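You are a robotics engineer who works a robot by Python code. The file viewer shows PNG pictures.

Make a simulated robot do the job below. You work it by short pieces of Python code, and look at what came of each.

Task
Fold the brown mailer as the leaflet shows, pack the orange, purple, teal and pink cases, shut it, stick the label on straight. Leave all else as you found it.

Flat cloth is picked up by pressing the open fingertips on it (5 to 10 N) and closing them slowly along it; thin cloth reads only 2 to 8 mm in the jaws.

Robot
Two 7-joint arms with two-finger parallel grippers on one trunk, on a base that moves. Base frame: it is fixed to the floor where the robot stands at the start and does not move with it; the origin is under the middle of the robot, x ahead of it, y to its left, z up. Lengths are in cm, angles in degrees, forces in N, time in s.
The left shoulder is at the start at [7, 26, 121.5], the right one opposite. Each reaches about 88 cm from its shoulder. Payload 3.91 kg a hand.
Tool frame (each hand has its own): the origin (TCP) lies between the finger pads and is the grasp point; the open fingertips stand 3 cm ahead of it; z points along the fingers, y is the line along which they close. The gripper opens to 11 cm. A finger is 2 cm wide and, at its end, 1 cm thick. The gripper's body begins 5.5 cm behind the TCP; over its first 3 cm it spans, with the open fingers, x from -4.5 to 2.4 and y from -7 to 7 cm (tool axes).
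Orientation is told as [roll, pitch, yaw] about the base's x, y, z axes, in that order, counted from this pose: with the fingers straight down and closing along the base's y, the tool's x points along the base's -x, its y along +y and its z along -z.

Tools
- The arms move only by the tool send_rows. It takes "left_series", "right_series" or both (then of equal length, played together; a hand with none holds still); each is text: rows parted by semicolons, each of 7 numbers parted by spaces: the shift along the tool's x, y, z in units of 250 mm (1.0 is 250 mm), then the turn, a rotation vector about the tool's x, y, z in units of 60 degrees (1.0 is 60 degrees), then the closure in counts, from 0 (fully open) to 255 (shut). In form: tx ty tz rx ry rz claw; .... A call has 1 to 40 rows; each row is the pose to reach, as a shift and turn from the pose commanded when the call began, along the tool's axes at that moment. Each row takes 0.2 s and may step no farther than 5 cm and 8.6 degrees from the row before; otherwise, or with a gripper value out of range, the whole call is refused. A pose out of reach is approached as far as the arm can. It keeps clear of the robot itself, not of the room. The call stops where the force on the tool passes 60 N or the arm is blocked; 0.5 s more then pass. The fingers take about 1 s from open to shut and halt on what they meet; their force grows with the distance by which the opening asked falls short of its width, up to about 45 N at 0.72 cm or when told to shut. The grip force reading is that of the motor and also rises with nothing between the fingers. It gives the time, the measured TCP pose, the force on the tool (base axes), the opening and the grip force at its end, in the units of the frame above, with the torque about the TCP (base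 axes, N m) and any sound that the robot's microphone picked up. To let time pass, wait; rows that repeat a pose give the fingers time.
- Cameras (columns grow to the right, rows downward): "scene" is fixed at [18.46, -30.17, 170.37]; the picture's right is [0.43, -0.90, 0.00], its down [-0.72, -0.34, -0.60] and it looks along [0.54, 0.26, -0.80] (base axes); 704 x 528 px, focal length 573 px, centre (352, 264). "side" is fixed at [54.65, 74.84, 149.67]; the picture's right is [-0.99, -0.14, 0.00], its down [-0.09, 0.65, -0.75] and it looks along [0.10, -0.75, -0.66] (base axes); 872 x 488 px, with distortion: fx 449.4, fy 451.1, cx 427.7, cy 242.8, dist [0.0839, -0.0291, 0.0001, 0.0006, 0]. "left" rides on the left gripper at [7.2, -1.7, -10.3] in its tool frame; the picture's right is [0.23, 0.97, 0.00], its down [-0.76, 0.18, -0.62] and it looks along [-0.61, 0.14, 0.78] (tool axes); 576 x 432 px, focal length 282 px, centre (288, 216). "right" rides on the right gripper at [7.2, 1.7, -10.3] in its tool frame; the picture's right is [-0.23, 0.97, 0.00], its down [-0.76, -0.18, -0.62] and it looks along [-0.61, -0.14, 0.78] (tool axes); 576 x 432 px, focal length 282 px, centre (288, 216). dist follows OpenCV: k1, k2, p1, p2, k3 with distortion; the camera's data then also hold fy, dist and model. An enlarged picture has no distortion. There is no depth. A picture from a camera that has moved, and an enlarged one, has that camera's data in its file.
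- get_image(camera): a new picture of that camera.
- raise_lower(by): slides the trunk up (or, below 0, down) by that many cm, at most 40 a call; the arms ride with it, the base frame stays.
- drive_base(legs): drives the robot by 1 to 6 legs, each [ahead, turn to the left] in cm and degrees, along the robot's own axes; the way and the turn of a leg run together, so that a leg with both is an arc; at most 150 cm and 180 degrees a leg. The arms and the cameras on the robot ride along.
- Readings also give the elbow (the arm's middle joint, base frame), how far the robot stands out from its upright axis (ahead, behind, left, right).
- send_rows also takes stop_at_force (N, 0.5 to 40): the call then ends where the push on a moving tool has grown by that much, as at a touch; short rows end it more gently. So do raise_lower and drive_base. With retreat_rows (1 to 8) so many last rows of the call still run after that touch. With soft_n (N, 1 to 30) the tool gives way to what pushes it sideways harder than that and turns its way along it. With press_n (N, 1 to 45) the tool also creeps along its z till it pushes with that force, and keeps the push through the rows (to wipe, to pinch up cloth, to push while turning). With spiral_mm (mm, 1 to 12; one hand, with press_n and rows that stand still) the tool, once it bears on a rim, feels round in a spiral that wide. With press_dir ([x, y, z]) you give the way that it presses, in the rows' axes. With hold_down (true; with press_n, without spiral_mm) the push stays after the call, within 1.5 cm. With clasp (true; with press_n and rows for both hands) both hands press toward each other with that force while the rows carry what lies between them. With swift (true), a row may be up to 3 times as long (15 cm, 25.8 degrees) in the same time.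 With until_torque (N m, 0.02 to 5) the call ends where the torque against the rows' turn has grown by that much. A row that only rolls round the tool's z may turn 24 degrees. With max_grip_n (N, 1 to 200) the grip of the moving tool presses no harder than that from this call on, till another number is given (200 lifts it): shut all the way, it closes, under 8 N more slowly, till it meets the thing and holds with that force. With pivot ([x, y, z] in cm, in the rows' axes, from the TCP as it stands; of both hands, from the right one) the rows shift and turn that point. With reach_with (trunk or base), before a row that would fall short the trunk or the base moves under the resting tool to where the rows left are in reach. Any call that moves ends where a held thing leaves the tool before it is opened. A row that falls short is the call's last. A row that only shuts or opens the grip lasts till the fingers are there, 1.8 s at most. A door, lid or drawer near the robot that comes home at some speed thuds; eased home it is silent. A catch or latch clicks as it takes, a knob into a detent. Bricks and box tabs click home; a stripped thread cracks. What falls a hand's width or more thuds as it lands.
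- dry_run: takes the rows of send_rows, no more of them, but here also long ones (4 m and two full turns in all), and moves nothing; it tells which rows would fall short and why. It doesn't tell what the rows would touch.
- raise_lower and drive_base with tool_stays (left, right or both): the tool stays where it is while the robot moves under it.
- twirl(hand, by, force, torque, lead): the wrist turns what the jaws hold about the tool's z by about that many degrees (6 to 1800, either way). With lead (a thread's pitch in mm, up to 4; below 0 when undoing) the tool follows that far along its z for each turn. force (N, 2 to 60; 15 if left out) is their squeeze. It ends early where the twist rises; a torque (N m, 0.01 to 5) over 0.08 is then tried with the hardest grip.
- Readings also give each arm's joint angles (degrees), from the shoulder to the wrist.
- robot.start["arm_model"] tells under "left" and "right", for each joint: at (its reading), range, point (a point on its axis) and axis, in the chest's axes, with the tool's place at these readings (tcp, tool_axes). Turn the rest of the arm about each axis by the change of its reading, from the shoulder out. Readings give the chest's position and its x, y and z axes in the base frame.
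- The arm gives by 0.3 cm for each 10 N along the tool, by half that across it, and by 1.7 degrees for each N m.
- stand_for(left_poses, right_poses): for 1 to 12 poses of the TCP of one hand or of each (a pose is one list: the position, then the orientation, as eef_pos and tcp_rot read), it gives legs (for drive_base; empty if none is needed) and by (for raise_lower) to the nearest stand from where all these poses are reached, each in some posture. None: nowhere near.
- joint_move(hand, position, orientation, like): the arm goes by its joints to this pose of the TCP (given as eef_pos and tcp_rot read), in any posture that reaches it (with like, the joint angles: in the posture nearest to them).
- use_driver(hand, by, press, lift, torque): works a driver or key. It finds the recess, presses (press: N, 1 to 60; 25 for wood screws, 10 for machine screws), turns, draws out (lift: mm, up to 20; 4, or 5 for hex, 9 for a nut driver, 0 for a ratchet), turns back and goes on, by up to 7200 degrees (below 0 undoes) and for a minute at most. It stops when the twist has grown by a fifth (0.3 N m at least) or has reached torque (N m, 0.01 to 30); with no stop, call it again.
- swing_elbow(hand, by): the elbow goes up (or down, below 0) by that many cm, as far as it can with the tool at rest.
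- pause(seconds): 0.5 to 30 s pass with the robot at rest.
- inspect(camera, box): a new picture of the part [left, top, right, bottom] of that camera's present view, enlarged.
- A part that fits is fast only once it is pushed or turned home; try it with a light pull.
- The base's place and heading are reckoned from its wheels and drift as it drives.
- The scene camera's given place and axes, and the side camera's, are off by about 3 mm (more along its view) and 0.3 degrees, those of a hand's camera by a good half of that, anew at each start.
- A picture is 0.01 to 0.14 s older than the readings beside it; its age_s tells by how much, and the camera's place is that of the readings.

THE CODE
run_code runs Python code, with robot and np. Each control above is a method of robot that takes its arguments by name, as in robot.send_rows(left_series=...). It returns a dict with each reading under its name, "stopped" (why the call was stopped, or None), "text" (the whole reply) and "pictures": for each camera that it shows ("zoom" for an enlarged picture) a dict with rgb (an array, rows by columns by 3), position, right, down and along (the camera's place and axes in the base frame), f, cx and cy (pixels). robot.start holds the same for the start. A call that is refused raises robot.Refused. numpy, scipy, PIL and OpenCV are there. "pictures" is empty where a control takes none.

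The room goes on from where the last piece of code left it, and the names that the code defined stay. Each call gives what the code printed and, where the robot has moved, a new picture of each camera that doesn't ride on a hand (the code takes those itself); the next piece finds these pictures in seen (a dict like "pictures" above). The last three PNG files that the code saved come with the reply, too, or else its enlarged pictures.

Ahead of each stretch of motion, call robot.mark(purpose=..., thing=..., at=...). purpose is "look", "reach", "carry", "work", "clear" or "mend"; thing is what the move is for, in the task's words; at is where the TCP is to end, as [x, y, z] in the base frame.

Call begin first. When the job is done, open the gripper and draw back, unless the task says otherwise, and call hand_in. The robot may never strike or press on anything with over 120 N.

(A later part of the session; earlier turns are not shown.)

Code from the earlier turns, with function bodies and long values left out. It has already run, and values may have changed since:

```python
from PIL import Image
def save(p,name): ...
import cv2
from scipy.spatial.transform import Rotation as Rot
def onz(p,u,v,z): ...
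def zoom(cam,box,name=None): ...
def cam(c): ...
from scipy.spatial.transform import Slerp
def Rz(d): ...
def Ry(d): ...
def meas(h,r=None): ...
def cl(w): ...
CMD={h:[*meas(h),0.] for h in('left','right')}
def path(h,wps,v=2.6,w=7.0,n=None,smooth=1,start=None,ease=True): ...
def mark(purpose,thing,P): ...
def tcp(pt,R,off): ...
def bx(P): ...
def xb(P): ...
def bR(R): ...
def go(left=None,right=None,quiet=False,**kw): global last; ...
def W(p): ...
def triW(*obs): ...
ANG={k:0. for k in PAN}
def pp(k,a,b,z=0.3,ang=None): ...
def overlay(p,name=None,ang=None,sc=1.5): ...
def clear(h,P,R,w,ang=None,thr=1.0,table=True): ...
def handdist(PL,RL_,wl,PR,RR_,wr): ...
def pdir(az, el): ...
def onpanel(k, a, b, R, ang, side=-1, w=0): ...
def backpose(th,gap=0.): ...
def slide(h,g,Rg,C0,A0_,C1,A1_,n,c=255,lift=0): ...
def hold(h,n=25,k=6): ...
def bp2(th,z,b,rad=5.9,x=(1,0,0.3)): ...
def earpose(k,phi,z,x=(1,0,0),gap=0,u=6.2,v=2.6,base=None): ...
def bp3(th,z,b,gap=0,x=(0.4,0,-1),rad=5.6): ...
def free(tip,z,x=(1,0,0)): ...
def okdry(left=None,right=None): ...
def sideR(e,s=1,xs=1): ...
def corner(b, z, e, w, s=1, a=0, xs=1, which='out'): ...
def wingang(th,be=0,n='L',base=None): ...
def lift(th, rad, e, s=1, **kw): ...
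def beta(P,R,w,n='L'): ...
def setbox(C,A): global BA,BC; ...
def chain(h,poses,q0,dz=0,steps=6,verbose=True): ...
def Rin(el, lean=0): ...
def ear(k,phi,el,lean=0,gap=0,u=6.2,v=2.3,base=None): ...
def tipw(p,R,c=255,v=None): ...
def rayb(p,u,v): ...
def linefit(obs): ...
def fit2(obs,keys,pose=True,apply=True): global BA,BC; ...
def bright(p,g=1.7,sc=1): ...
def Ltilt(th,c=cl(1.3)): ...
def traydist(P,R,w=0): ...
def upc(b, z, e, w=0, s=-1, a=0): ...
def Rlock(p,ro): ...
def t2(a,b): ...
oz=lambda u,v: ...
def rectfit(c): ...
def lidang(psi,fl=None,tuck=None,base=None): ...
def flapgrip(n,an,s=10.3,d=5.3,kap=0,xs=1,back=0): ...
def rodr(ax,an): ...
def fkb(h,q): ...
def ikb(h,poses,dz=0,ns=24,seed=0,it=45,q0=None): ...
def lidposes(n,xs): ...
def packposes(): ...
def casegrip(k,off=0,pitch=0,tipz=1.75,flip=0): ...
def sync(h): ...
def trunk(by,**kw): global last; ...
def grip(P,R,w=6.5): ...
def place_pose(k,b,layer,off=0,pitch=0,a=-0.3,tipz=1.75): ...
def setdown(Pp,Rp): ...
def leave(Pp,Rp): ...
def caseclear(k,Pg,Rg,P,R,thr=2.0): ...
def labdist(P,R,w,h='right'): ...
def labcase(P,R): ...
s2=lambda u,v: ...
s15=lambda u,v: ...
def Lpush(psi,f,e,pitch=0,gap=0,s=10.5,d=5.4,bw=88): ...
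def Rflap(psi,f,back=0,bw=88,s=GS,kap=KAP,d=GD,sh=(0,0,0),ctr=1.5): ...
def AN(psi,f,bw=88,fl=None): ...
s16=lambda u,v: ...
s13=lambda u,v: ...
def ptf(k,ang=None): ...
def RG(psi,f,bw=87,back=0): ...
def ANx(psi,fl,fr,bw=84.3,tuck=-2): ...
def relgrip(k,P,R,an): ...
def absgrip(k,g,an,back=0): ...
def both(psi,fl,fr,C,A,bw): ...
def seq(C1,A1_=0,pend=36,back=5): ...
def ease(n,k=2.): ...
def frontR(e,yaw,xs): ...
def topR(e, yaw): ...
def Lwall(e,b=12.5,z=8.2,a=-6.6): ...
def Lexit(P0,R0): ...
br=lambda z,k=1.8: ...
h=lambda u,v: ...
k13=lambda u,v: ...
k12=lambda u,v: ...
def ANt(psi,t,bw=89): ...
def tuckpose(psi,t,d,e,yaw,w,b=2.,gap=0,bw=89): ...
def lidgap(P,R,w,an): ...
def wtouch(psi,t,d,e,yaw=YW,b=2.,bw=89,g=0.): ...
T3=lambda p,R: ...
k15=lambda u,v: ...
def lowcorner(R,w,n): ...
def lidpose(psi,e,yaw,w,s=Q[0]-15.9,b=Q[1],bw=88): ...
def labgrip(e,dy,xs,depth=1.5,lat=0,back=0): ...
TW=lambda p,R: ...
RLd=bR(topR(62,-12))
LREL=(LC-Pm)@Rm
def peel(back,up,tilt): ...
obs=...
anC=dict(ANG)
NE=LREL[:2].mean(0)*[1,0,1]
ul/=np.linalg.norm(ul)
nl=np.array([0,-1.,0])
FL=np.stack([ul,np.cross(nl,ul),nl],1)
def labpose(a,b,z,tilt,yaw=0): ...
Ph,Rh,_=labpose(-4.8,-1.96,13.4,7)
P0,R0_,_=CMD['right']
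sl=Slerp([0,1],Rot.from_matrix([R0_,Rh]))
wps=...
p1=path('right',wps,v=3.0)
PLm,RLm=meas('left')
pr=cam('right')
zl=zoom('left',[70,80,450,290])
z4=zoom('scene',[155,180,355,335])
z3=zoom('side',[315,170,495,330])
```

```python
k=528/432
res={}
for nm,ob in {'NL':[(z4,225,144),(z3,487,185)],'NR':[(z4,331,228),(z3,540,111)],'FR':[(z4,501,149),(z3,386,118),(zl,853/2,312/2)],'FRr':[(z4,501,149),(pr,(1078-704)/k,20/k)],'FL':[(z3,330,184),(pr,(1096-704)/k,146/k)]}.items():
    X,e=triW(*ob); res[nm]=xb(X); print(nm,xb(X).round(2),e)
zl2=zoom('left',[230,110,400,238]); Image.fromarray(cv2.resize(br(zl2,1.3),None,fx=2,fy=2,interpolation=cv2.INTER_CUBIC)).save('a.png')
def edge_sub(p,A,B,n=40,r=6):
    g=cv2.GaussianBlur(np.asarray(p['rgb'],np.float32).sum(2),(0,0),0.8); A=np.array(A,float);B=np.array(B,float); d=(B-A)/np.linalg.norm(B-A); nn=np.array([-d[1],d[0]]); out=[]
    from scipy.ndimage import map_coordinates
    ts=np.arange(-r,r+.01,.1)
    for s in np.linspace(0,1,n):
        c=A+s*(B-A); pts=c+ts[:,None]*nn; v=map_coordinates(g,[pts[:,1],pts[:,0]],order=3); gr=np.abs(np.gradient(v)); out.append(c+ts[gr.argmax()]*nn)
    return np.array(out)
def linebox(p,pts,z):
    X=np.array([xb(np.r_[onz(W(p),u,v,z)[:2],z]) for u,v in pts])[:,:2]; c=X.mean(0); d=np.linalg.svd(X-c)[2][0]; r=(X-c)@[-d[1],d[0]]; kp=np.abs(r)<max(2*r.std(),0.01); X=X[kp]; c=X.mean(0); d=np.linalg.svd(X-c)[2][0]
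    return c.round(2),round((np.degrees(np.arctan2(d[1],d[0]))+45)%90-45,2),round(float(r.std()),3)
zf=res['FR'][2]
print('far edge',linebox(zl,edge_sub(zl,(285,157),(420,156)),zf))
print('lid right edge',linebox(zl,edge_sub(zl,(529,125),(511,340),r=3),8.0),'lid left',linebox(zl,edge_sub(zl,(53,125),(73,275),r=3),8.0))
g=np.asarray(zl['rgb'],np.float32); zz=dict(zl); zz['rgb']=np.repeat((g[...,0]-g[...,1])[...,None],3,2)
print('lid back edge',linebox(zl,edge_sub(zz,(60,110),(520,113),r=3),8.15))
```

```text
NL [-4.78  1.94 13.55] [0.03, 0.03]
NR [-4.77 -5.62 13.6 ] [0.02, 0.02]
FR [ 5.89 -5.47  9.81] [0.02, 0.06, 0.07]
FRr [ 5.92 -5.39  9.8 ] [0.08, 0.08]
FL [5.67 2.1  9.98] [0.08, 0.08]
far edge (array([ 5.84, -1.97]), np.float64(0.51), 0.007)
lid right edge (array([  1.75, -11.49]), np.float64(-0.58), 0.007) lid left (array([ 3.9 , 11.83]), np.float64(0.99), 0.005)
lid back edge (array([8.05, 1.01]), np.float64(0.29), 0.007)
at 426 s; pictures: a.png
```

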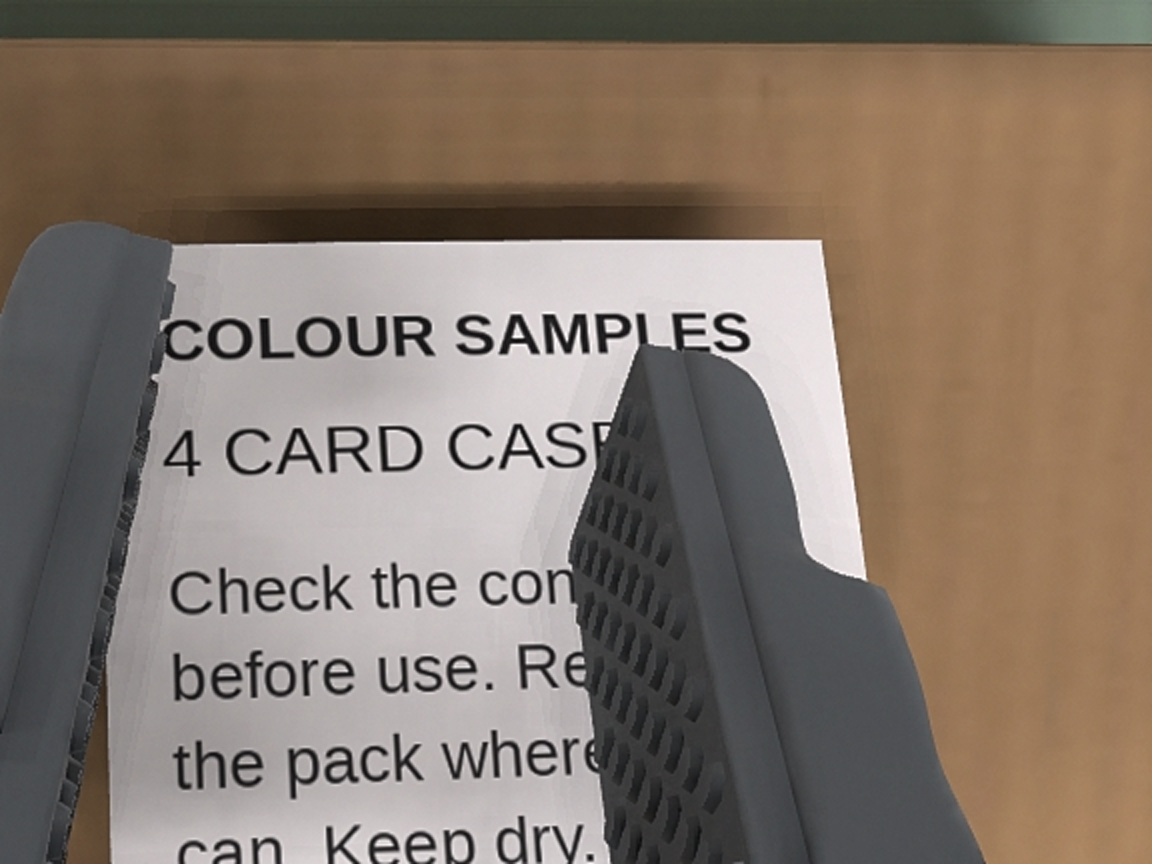

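```python
yw=-0.35;bb=-2.06
wps=[labpose(-4.96,bb,12.4,7,yw),labpose(-4.98,bb,11.7,7,yw),labpose(-5.33,bb,10.55,7.5,yw),labpose(-5.57,bb,9.5,8,yw)]
pR=path('right',wps,v=0.55)
pL=path('left',[(T3((4.9,-1.96,9.6),RLd),RLd,CMD['left'][2])],n=len(pR)+1)
print(len(pR),[handdist(a[0],a[1],3.5,b[0],b[1],0) for a,b in zip(pL,pR)],clear('right',pR[-1][0],pR[-1][1],0,anC))
mark('carry','label',pR[-1][0])
if okdry(pL,pR): go(pL,pR,stop_at_force=6)
pr=cam('right'); zl=zoom('left',[100,40,480,300]); z4=zoom('scene',[155,180,355,335]); z3=zoom('side',[315,170,495,330])
Image.fromarray(cv2.resize(br(zl,1.3),None,fx=2,fy=2,interpolation=cv2.INTER_CUBIC)).save('a.png'); save(z3,'b.png')
Image.fromarray(np.hstack([br(z4,1.2),cv2.resize(br(pr,1.3),(704,528))])).save('c.png')
```

```text
10 [5.3, 5.4, 5.4, 5.5, 5.5, 5.7, 5.8, 5.9, 5.9, 5.7] {'front': (0.3, 'fin+'), 'lid': (0.4, 'fin+'), 'tuck': (0.7, 'fin+')}
left box [ 3.49 -1.64 12.25] err [-0.03  0.03  0.  ] rerr [0.  0.1 0.1] F [ 0.6 -0.  -0.6] T [-0.   -0.02  0.  ] w 3.49 gf 0.1 q [80, -1, -106, 72, -58, -29, -30]
right box [-6.87 -3.01  9.85] err [-0.01 -0.17  0.17] rerr [ 0.  -0.1  0.2] F [ 1.1 -0.2 -0.4] T [-0.01 -0.01  0.01] w 0.0 gf 45.4 q [0, 6, -46, 98, 29, -13, -86]
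t 428.6 chest z 137.41 stopped:  []
at 429 s; pictures: scene, side, a.png, b.png, c.png
```

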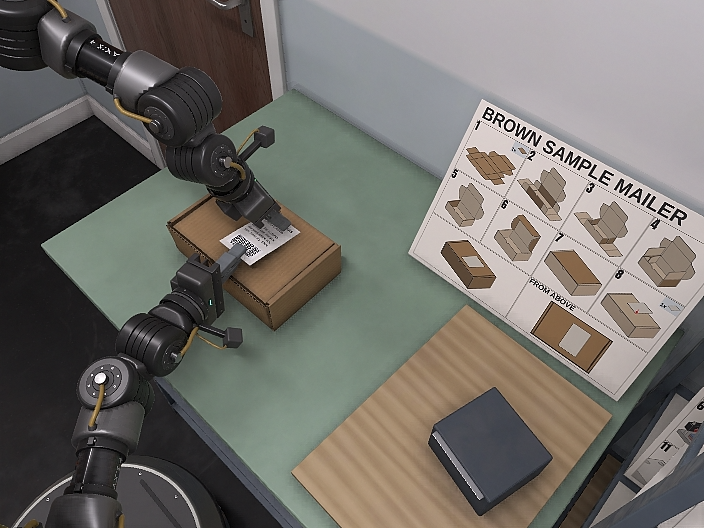

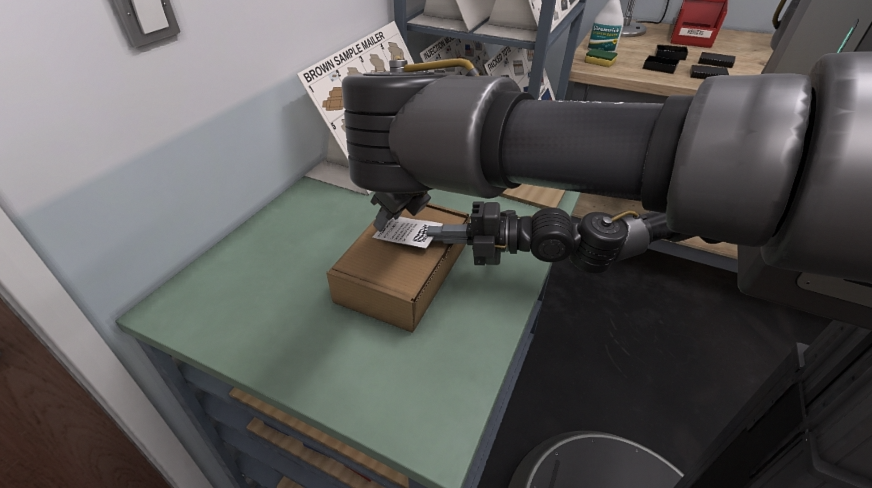

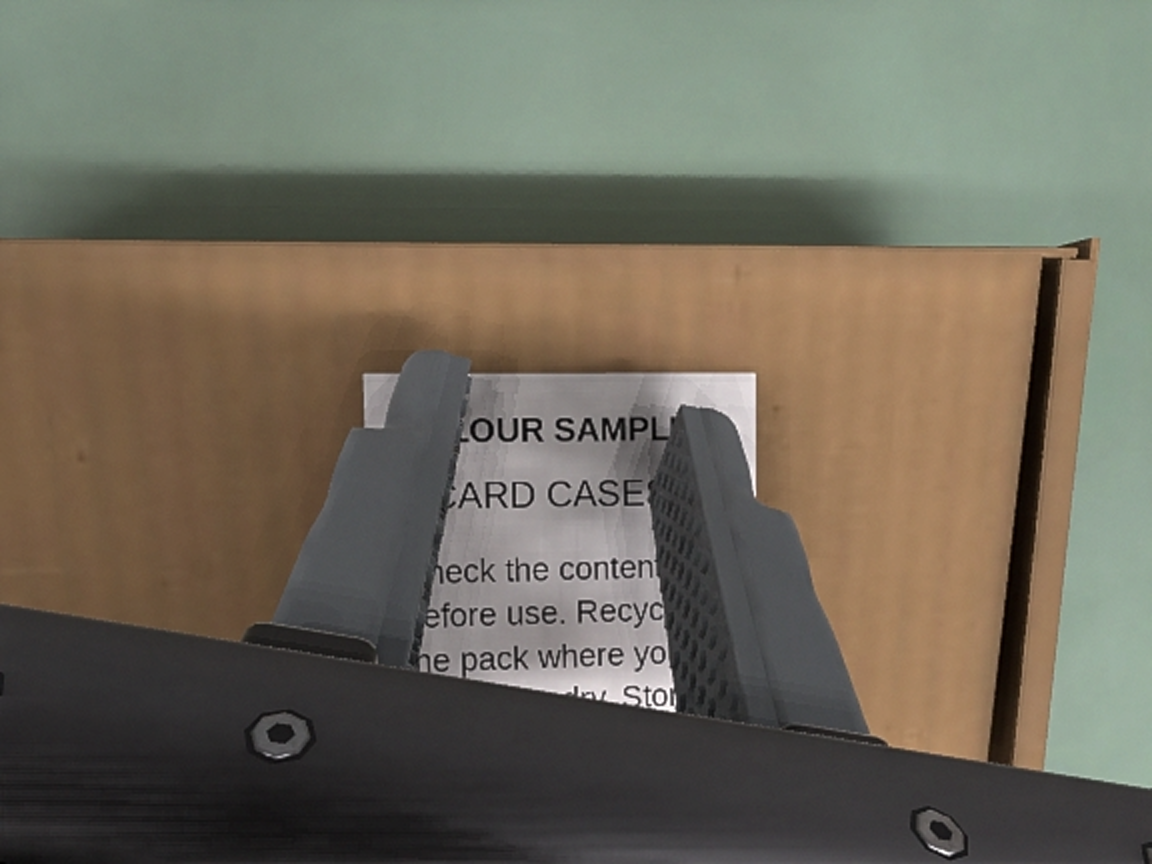

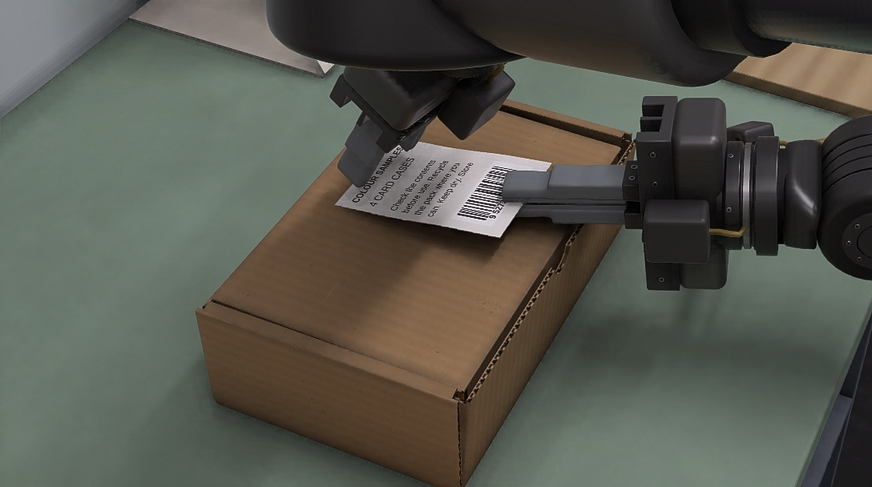

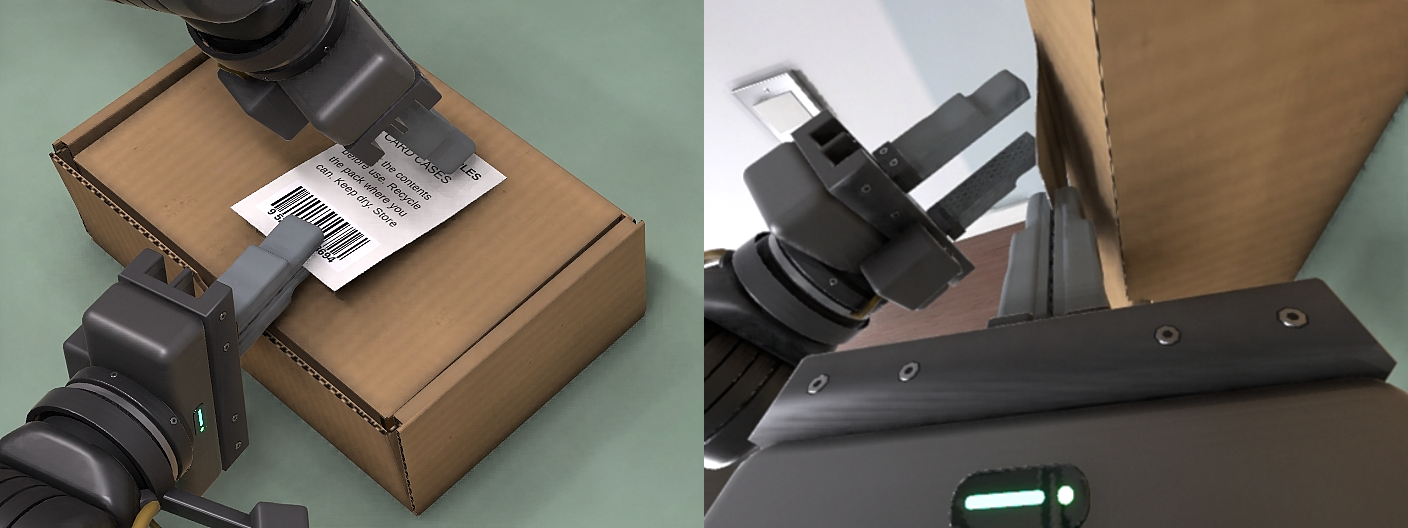

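```python
pts=np.vstack([edge_sub(zl,(184,187),(196,187),n=8,r=3),edge_sub(zl,(240,187),(374,187),r=3)])
print('far edge',linebox(zl,pts,8.12))
g=np.asarray(zl['rgb'],np.float32); zz=dict(zl); zz['rgb']=np.repeat((g[...,0]-g[...,1])[...,None],3,2)
print('lid back edge',linebox(zl,edge_sub(zz,(10,120),(510,124),r=3),8.15))
for nm,uv in{'FL':(363,373),'FR':(756,373),'lidR':(1042,258)}.items(): print(nm,xb(np.r_[onz(W(zl),uv[0]/2,uv[1]/2,8.12)[:2],8.12]).round(2))
for nm,ob in {'NL':[(z4,231,207),(z3,501,238)],'NR':[(z4,335,291),(z3,552,163)],'FR':[(z4,506,178),(zl,378,186.5)],'FL':[(z3,335,206),(zl,181.5,186.5)]}.items():
    X,e=triW(*ob); print(nm,xb(X).round(2),e)
```

```text
far edge (array([ 5.76, -2.13]), np.float64(-0.0), 0.003)
lid back edge (array([ 8.08, -1.26]), np.float64(0.26), 0.005)
FL [5.75 1.84 8.12]
FR [ 5.74 -5.63  8.12]
lidR [  7.92 -11.31   8.12]
NL [-5.53  1.74  9.64] [0.04, 0.04]
NR [-5.52 -5.86  9.66] [0.01, 0.01]
FR [ 5.78 -5.74  7.85] [0.03, 0.03]
FL [5.73 1.83 8.1 ] [0.03, 0.03]
at 429 s; pictures: none, as the robot has not moved
```

```python
mark('work','label',T3((4.9,-1.96,8.45),RLd))
hold('left',8,k=7)
P,R=meas('left'); print(xb(P+3*R[:,2]).round(2))
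zl=zoom('left',[100,40,480,300]); Image.fromarray(cv2.resize(br(zl,1.3),None,fx=2,fy=2,interpolation=cv2.INTER_CUBIC)).save('a.png')
P0,R0_,_=CMD['right']; tip=P0+3*R0_[:,2]
Rw=bR(frontR(35,25,-1)); Pw=tcp(bx((-5.0,-12.3,8.7)),Rw,(0,0.9,3)); sl=Slerp([0,1],Rot.from_matrix([R0_,Rw]))
w0=(P0+[0,0,0.35],R0_,cl(1.0))
wps=[(P0-2.0*R0_[:,2]+[0,0,0.4],R0_,cl(1.2),1.0),(P0-3.8*R0_[:,2]+[0,-0.6,0.7],sl(0.1).as_matrix(),cl(1.2),1.2),(Pw+[-1.8,2.0,1.6],sl(0.8).as_matrix(),255),(Pw,Rw,255,1.2)]
pR=[w0,w0]+path('right',wps,start=w0,v=2.2)
PLm,RLm=meas('left')
for P,R,c in pR: w=11*(1-c/255); print(xb(P+3*R[:,2]).round(1),round(w,1),clear('right',P,R,w,anC,thr=0.8),handdist(PLm,RLm,3.5,P,R,w))
print(okdry(None,pR),handdist(T3((-5,-2,8),RLd),RLd,4,Pw,Rw,0))
```

```text
left box [ 3.37 -1.7  11.21] err [-0.06  0.    0.22] rerr [ 0.3 -0.   0.2] F [-0.8 -0.4  7.9] T [ 0.15 -0.06  0.03] w 3.49 gf 0.0 q [79, -2, -107, 71, -57, -30, -31]
   mean F [-0.17  0.01  2.72]
right box [-6.84 -3.01  9.83] err [ 0.01 -0.18  0.15] rerr [ 0.  -0.1  0.2] F [ 3.2 -1.3 -0.8] T [-0.01  0.01  0.03] w 0.0 gf 45.0 q [0, 6, -46, 98, 29, -13, -86]
   mean F [ 0.73  0.05 -0.1 ]
t 430.1 chest z 137.42 stopped:  []
[ 4.75 -1.98  8.56]
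[-4.  -2.1  9.6] 1.0 {'front': (0.2, 'fin+'), 'lid': (0.3, 'fin+'), 'tuck': (0.6, 'fin+')} 3.6
[-4.  -2.1  9.6] 1.0 {'front': (0.2, 'fin+'), 'lid': (0.3, 'fin+'), 'tuck': (0.6, 'fin+')} 3.6
[-4.3 -2.2  9.7] 1.0 {'front': (0.2, 'fin+'), 'lid': (0.3, 'fin+'), 'tuck': (0.6, 'fin+')} 3.7
[-5.  -2.3  9.8] 1.1 {'front': (0.1, 'fin+'), 'lid': (0.4, 'fin+'), 'tuck': (0.6, 'fin+')} 3.9
[-5.8 -2.6 10. ] 1.2 {'front': (0.2, 'fin+'), 'lid': (0.6, 'fin+'), 'tuck': (0.6, 'fin+')} 3.9
[-6.7 -3.1 10.2] 1.2 {'front': (0.4, 'fin+')} 4.1
[-7.3 -4.1 10.4] 1.2 {} 4.3
[-7.1 -5.7 10.6] 0.8 {} 4.5
[-6.7 -7.6 10.9] 0.5 {} 4.9
[-6.2 -9.3 11. ] 0.1 {} 5.1
[ -5.7 -10.5  10.7] 0.0 {} 5.5
[ -5.2 -11.3  10.2] 0.0 {} 6.1
[ -4.8 -11.8   9.7] 0.0 {'outR': (0.7, 'tip+'), 'topR': (0.7, 'tip+'), 'inR': (0.7, 'tip+')} 6.6
[ -4.5 -12.1   9.4] 0.0 {'efR': (0.8, 'tip+'), 'outR': (0.5, 'tip+'), 'topR': (0.5, 'tip+'), 'inR': (0.5, 'tip+')} 6.9
True 4.4
at 430 s; pictures: scene, side, a.png
```

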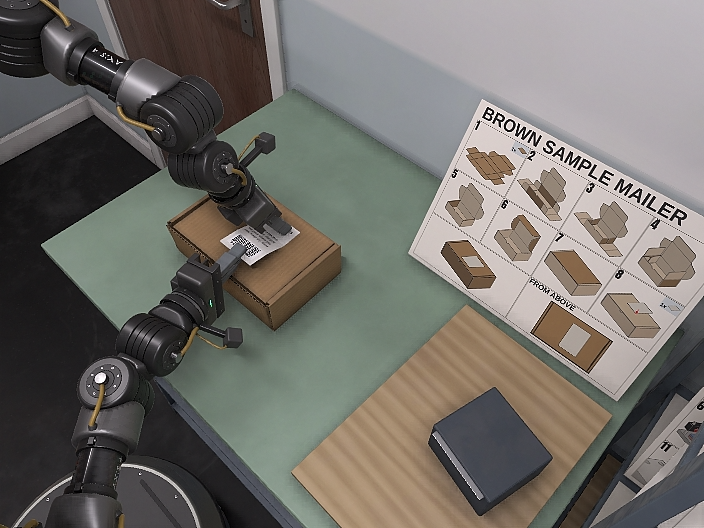

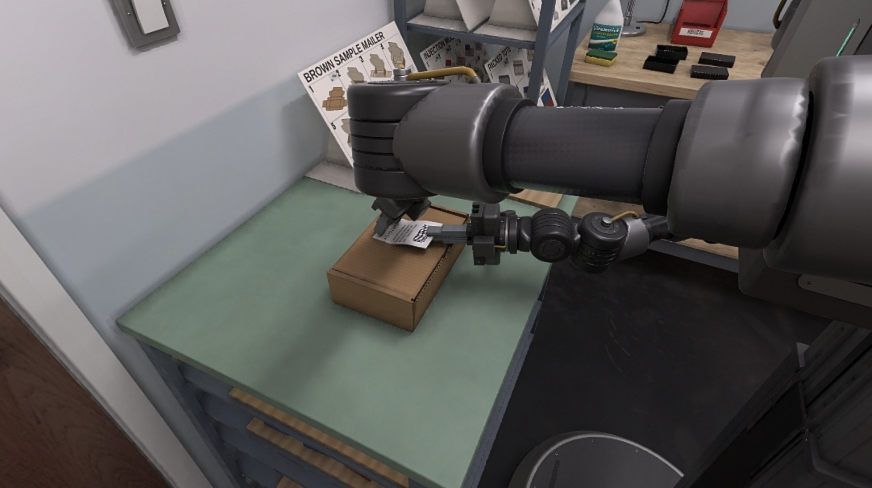

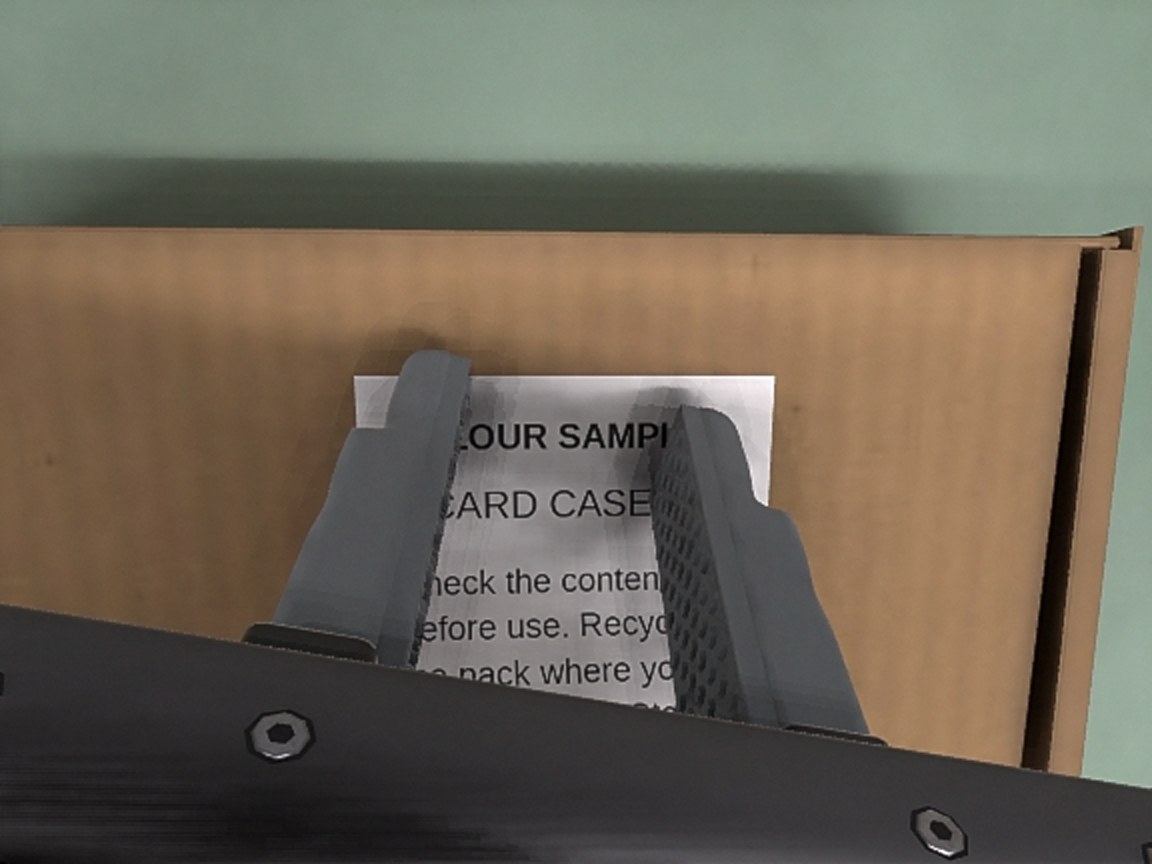

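```python
w0=(P0,R0_,cl(0.6))
wps=[(P0-1.0*R0_[:,2]+[0,0,0.3],R0_,cl(1.0),0.8),(P0-3.4*R0_[:,2]+[0,0.4,0.5],R0_,cl(1.0),1.2),(P0-4.0*R0_[:,2]+[0,-2,1.2],sl(0.2).as_matrix(),cl(1.0),1.5),(Pw+[-1.5,1.8,1.5],sl(0.8).as_matrix(),255),(Pw,Rw,255,1.2)]
pR=[w0]+path('right',wps,start=w0,v=2.2)
for P,R,c in pR: w=11*(1-c/255); print(xb(P+3*R[:,2]).round(1),round(w,2),clear('right',P,R,w,anC,thr=0.5))
mark('clear','label',Pw)
if okdry(None,pR): go(None,pR)
z4=zoom('scene',[155,180,355,335],'a.png'); z3=zoom('side',[315,170,495,330],'b.png'); pr=cam('right'); overlay(pr,'c.png',sc=1.6)
```

```text
[-4.  -2.1  9.3] 0.6 {'front': (0.0, 'fin+'), 'lid': (0.2, 'fin+'), 'tuck': (0.4, 'fin+')}
[-4.2 -2.1  9.4] 0.67 {'front': (0.1, 'fin+'), 'lid': (0.2, 'fin+'), 'tuck': (0.5, 'fin+')}
[-4.7 -2.2  9.6] 0.88 {'front': (0.1, 'fin+'), 'lid': (0.4, 'fin+'), 'tuck': (0.5, 'fin+')}
[-5.6 -2.4  9.8] 1.0 {'front': (0.2, 'fin+')}
[-6.5 -2.6 10.1] 1.0 {'front': (0.3, 'fin+')}
[-7.3 -3.3 10.4] 1.0 {}
[-7.6 -4.4 10.6] 1.0 {}
[-7.4 -5.9 10.8] 0.84 {}
[-6.9 -7.6 10.9] 0.51 {}
[-6.2 -9.2 11. ] 0.17 {}
[ -5.6 -10.5  10.7] 0.0 {}
[ -5.1 -11.3  10.2] 0.0 {}
[ -4.7 -11.8   9.7] 0.0 {}
[ -4.5 -12.1   9.4] 0.0 {'outR': (0.5, 'tip+'), 'topR': (0.5, 'tip+')}
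left box [ 3.36 -1.71 11.21] err [-0.07  0.    0.22] rerr [ 0.2 -0.1  0.1] F [-0.5  0.8  8.3] T [ 0.1  -0.05 -0.02] w 3.49 gf 0.3 q [79, -2, -107, 71, -57, -30, -31]
right box [ -6.71 -13.26  11.44] err [ 0.05 -0.13  0.28] rerr [-0.  -0.2 -0.1] F [0.2 0.2 0.3] T [-0.03  0.02  0.03] w 0.0 gf 0.1 q [11, 30, -39, 116, -12, -51, -49]
t 433.8 chest z 137.17 stopped:  []
at 434 s; pictures: scene, side, a.png, b.png, c.png
```

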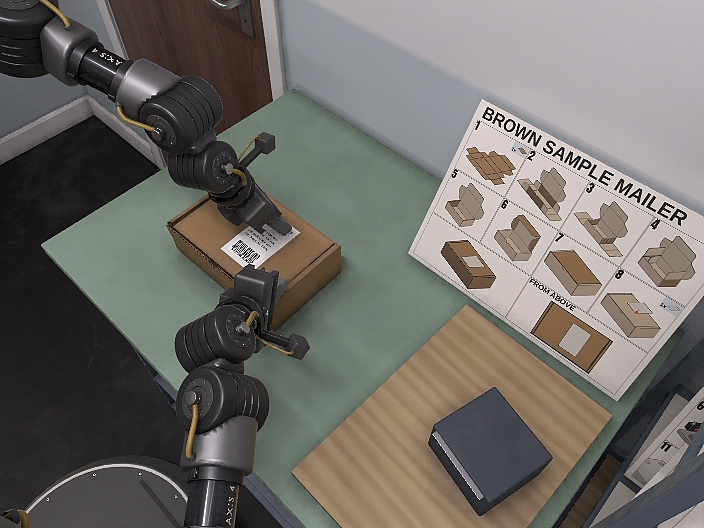

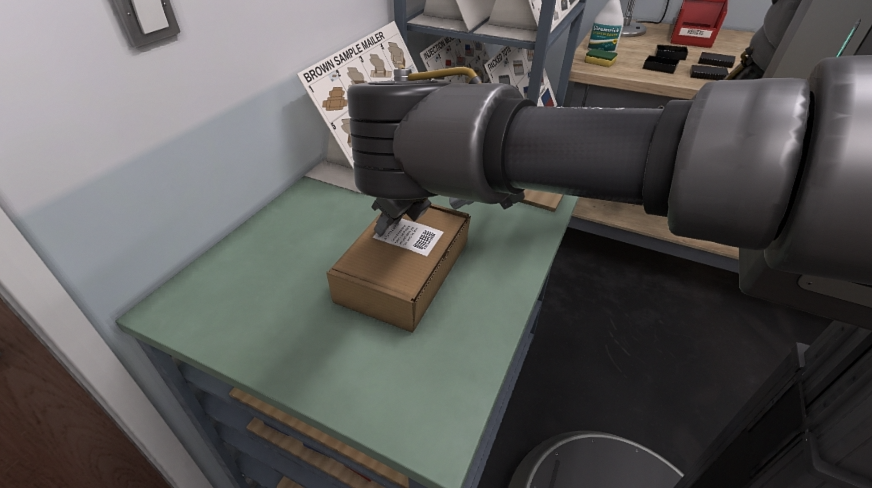

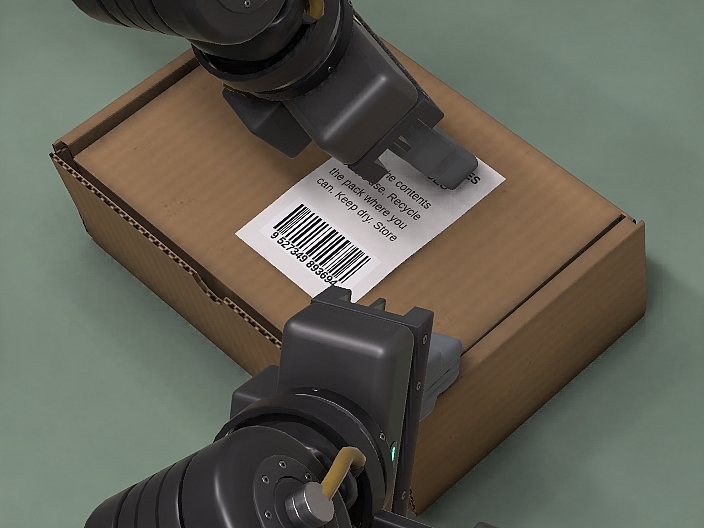

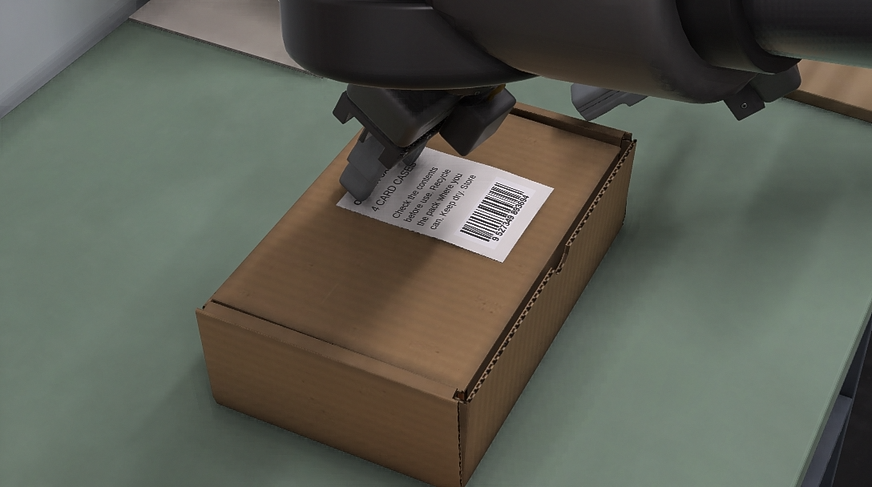

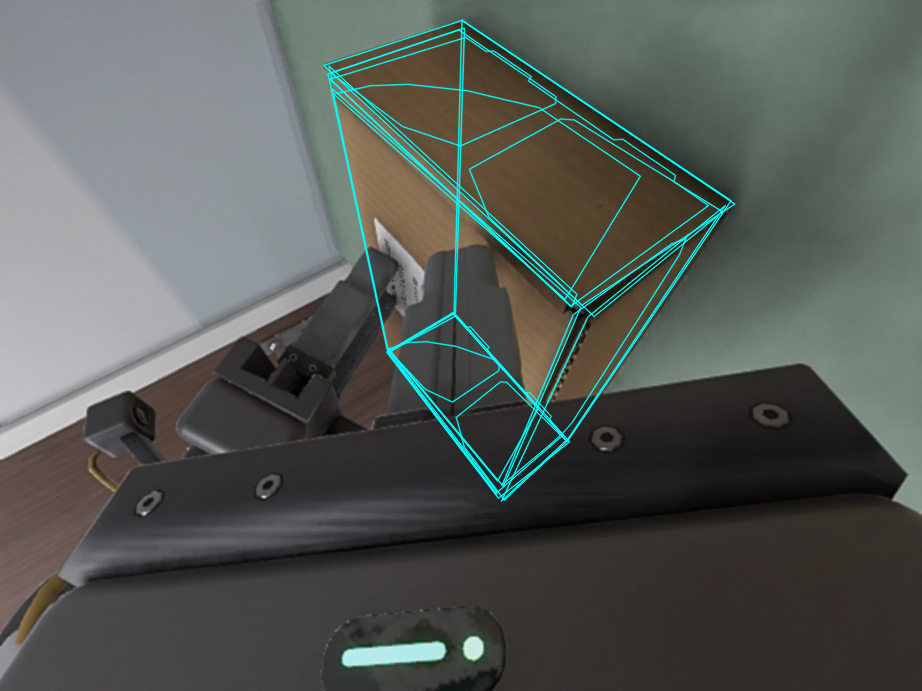

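```python
mark('work','right wall of the brown mailer',Pw-[0,0,0.6])
hold('right',18,k=5)
P0,R0_,c0=CMD['left']; ua=bR(np.eye(3))@[1,0,0]
pL=[(P0-8.75*u*ua-[0,0,0.3*u],R0_,c0) for u in ease(14,2.)]
mark('work','label',pL[-1][0])
if okdry(pL): go(pL,press_n=7,press_dir=[float(x) for x in R0_.T@[0,0,-1.]],hold_down=True)
P,R=meas('left'); print(xb(P+3*R[:,2]).round(2))
z4=zoom('scene',[155,180,355,335],'a.png'); z3=zoom('side',[315,170,495,330],'b.png'); pl=cam('left'); overlay(pl,'c.png',sc=1.8)
```

```text
left box [ 3.34 -1.7  11.2 ] err [-0.09  0.    0.21] rerr [ 0.1 -0.4  0.1] F [ 3.6 -0.8  7. ] T [ 0.11 -0.15 -0.05] w 3.49 gf 0.1 q [79, -2, -107, 71, -56, -30, -32]
   mean F [1.47 0.15 7.4 ]
right box [ -6.96 -13.21  10.45] err [-0.15 -0.06  0.36] rerr [0. 0. 0.] F [-1.5  0.2 17.8] T [ 0.14 -0.26  0.02] w 0.0 gf 0.0 q [10, 29, -40, 114, -8, -48, -53]
   mean F [-0.45  0.13  8.37]
t 435.1 chest z 137.27 stopped:  []
left box [-5.5  -1.66 11.  ] err [0.02 0.01 0.12] rerr [ 0.3 -0.4 -0. ] F [2.9 0.4 5.1] T [ 0.1  -0.15 -0.04] w 3.5 gf 0.5 q [77, -1, -106, 89, -68, -41, -13]
right box [ -6.81 -13.05  10.38] err [0.   0.11 0.29] rerr [0. 0. 0.] F [-3.8  1.  16.9] T [ 0.16 -0.26  0.05] w 0.0 gf 0.1 q [10, 29, -40, 114, -8, -48, -53]
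t 438.4 chest z 137.25 stopped:  []
[-4.11 -1.95  8.36]
at 438 s; pictures: scene, side, a.png, b.png, c.png
```

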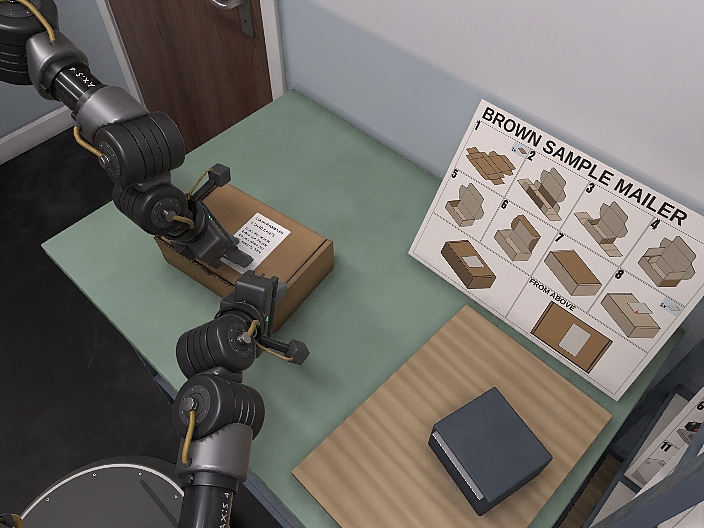

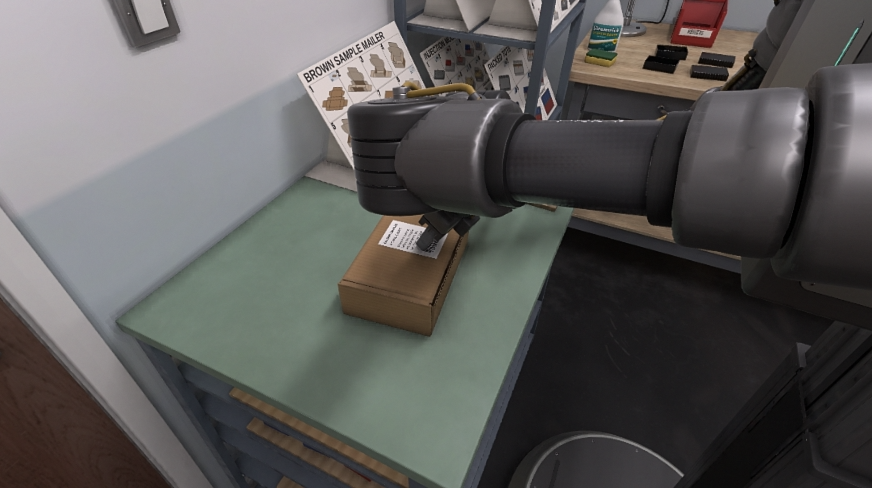

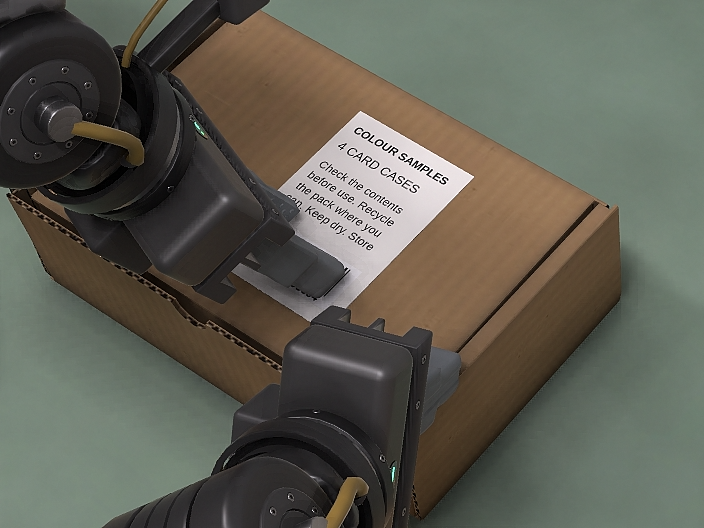

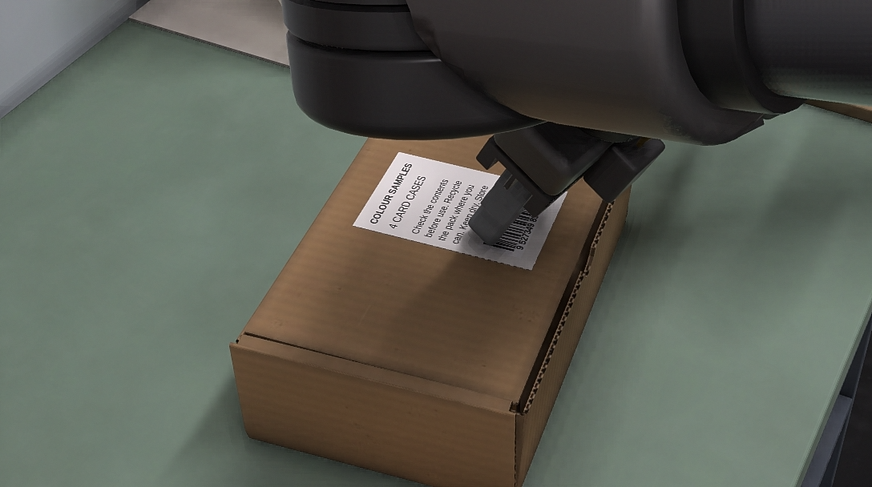

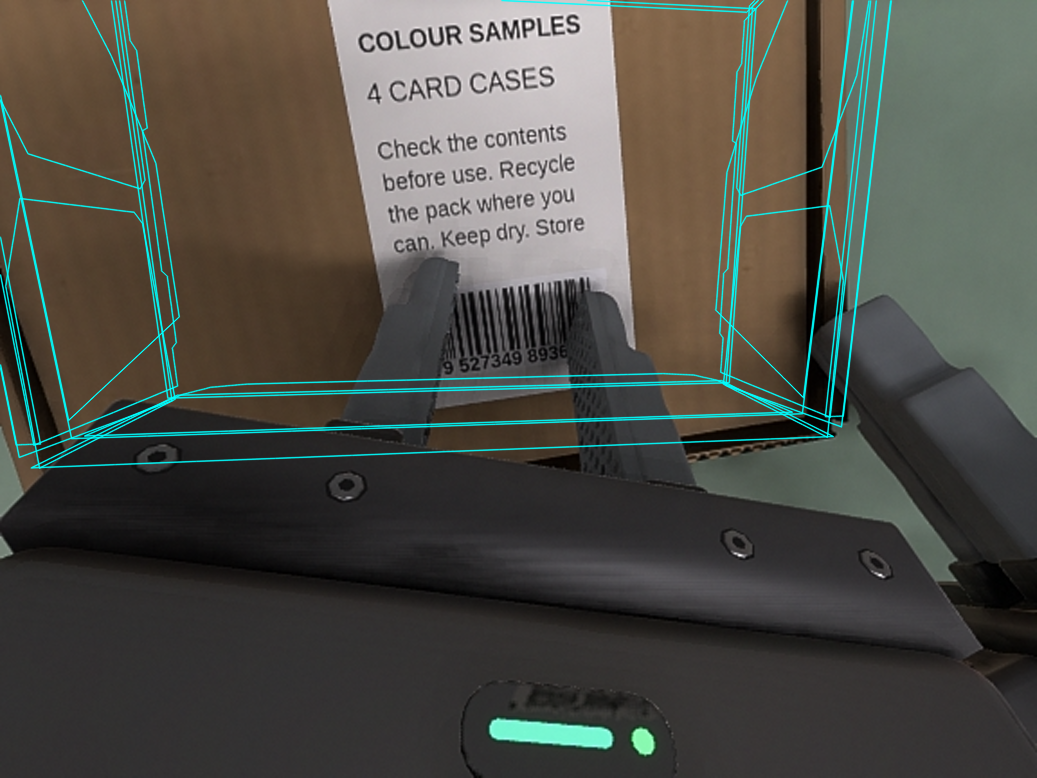

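```python
obs=[(z4,'outR',(-8.25,-13.0,0.05),(419,519)),(z4,'outR',(8.25,-13.0,0.05),(621,298)),(z4,'outR',(8.25,-20.65,0.15),(617,206)),(z4,'front',(-15.9,12.5,0.15),(8,196)),
(z4,'lid',(15.95,-11.75,0.05),(594,199)),
(z3,'outL',(8.25,13.0,0.05),(249,435)),(z3,'outL',(8.25,20.65,0.15),(230,343)),(z3,'outL',(-8.25,20.65,0.05),(515,416)),(z3,'lid',(15.95,11.75,0.05),(243,332))]
fit2(obs,['back','front'])
for nm,ob in {'FL':[(z4,360,111),(z3,353,226)],'FR':[(z4,474,176),(z3,399,152)]}.items():
    X,e=triW(*ob); print(nm,xb(X).round(2),e)
print('NL',xb(np.r_[onz(W(z3),531,270,7.8)[:2],7.8]).round(2))
print('label left',linebox(pl,edge_sub(pl,(184,5),(211,150),r=3),8.0),'label right',linebox(pl,edge_sub(pl,(339,5),(352,180),r=3),8.0),'lid right',linebox(pl,edge_sub(pl,(448,5),(449,170),r=3),8.0))
P,R=meas('left'); print([xb(P+R@[-0.8,y,2.9]).round(2) for y in(-2.2,2.2)])
overlay(pl,'c.png',sc=1.8)
```

```text
{'back': 90.47, 'front': 85.01, 'a': 2.59, 'b': -0.49, 'rot': 8.1} res [0.11 0.03 0.07 0.06 0.04 0.1  0.11 0.06 0.14]
FL [5.66 1.7  8.06] [0.01, 0.01]
FR [ 5.65 -5.9   8.07] [0.02, 0.02]
NL [-5.7   1.81  7.8 ]
label left (array([2.28, 1.92]), np.float64(0.24), 0.006) label right (array([ 0.89, -5.6 ]), np.float64(-0.48), 0.007) lid right (array([  0.46, -11.3 ]), np.float64(-0.7), 0.004)
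[array([-2.77,  0.1 ,  8.08]), array([-4.18, -4.06,  8.05])]
at 438 s; pictures: c.png
```

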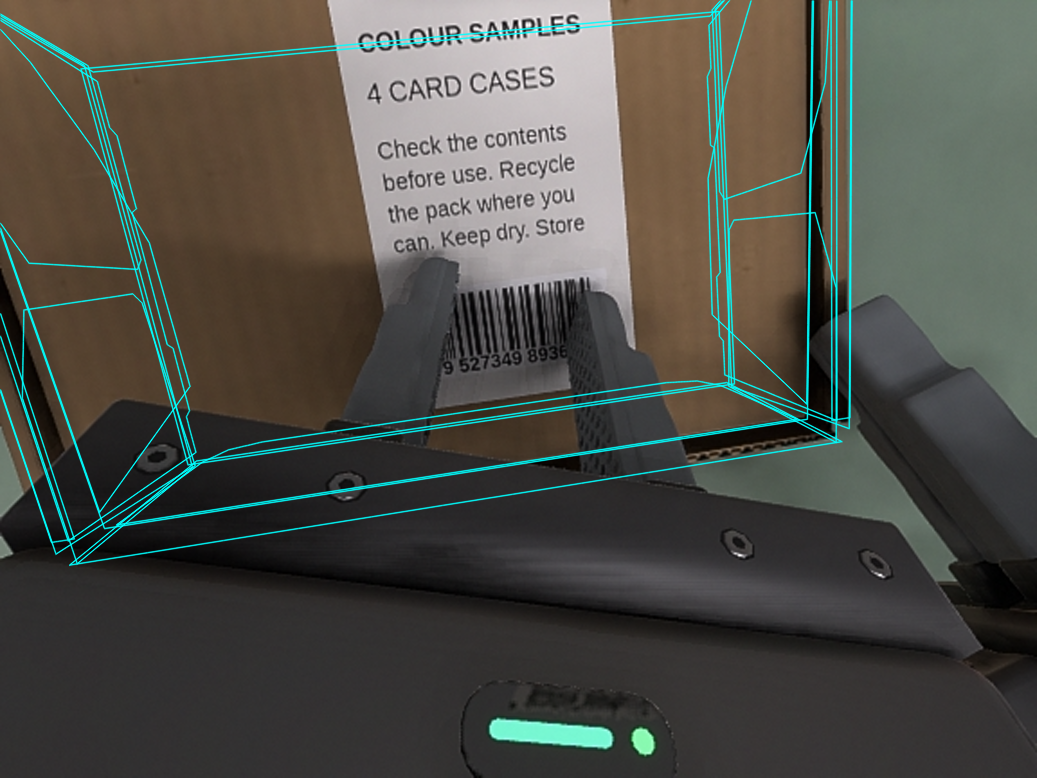

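```python
P0,R0_,c0=CMD['left']; ua=bR(np.eye(3))@[1,0,0]
pos=lambda s:P0+s*ua+[0,0,0.025*s]
pL=[(pos(-0.4),R0_,c0),(pos(-0.9),R0_,c0),(pos(-1.3),R0_,cl(2.6)),(pos(-1.6),R0_,cl(1.5)),(pos(-1.8),R0_,cl(0.5)),(pos(-1.9),R0_,255)]
pL+=[(pos(-1.9+10.4*u),R0_,255) for u in ease(15,2.)]
mark('work','label',pL[-1][0])
if okdry(pL): go(pL,press_n=6,press_dir=[float(x) for x in R0_.T@[0,0,-1.]],hold_down=True)
P,R=meas('left'); print(xb(P+R@[-0.8,0,2.9]).round(2))
z4=zoom('scene',[140,170,350,335],'a.png'); z3=zoom('side',[315,180,495,345],'b.png'); pl=cam('left'); overlay(pl,'c.png',sc=1.8)
```

```text
left box [ 4.23 -1.73 11.07] err [-0.07 -0.01  0.18] rerr [ 0.4 -0.1  0. ] F [-1.7 -1.4  6.3] T [-0.02  0.03  0.01] w 0.0 gf 12.4 q [78, 0, -106, 73, -58, -31, -32]
right box [ -6.62 -13.07  10.31] err [ 0.14 -0.01  0.22] rerr [ 0.  -0.3 -0.3] F [ 1.1  0.4 19.6] T [ 0.11 -0.4  -0.04] w 0.0 gf 0.2 q [10, 29, -40, 113, -7, -47, -54]
t 443.8 chest z 137.26 stopped:  []
[ 4.86 -1.92  8.13]
at 444 s; pictures: scene, side, a.png, b.png, c.png
```

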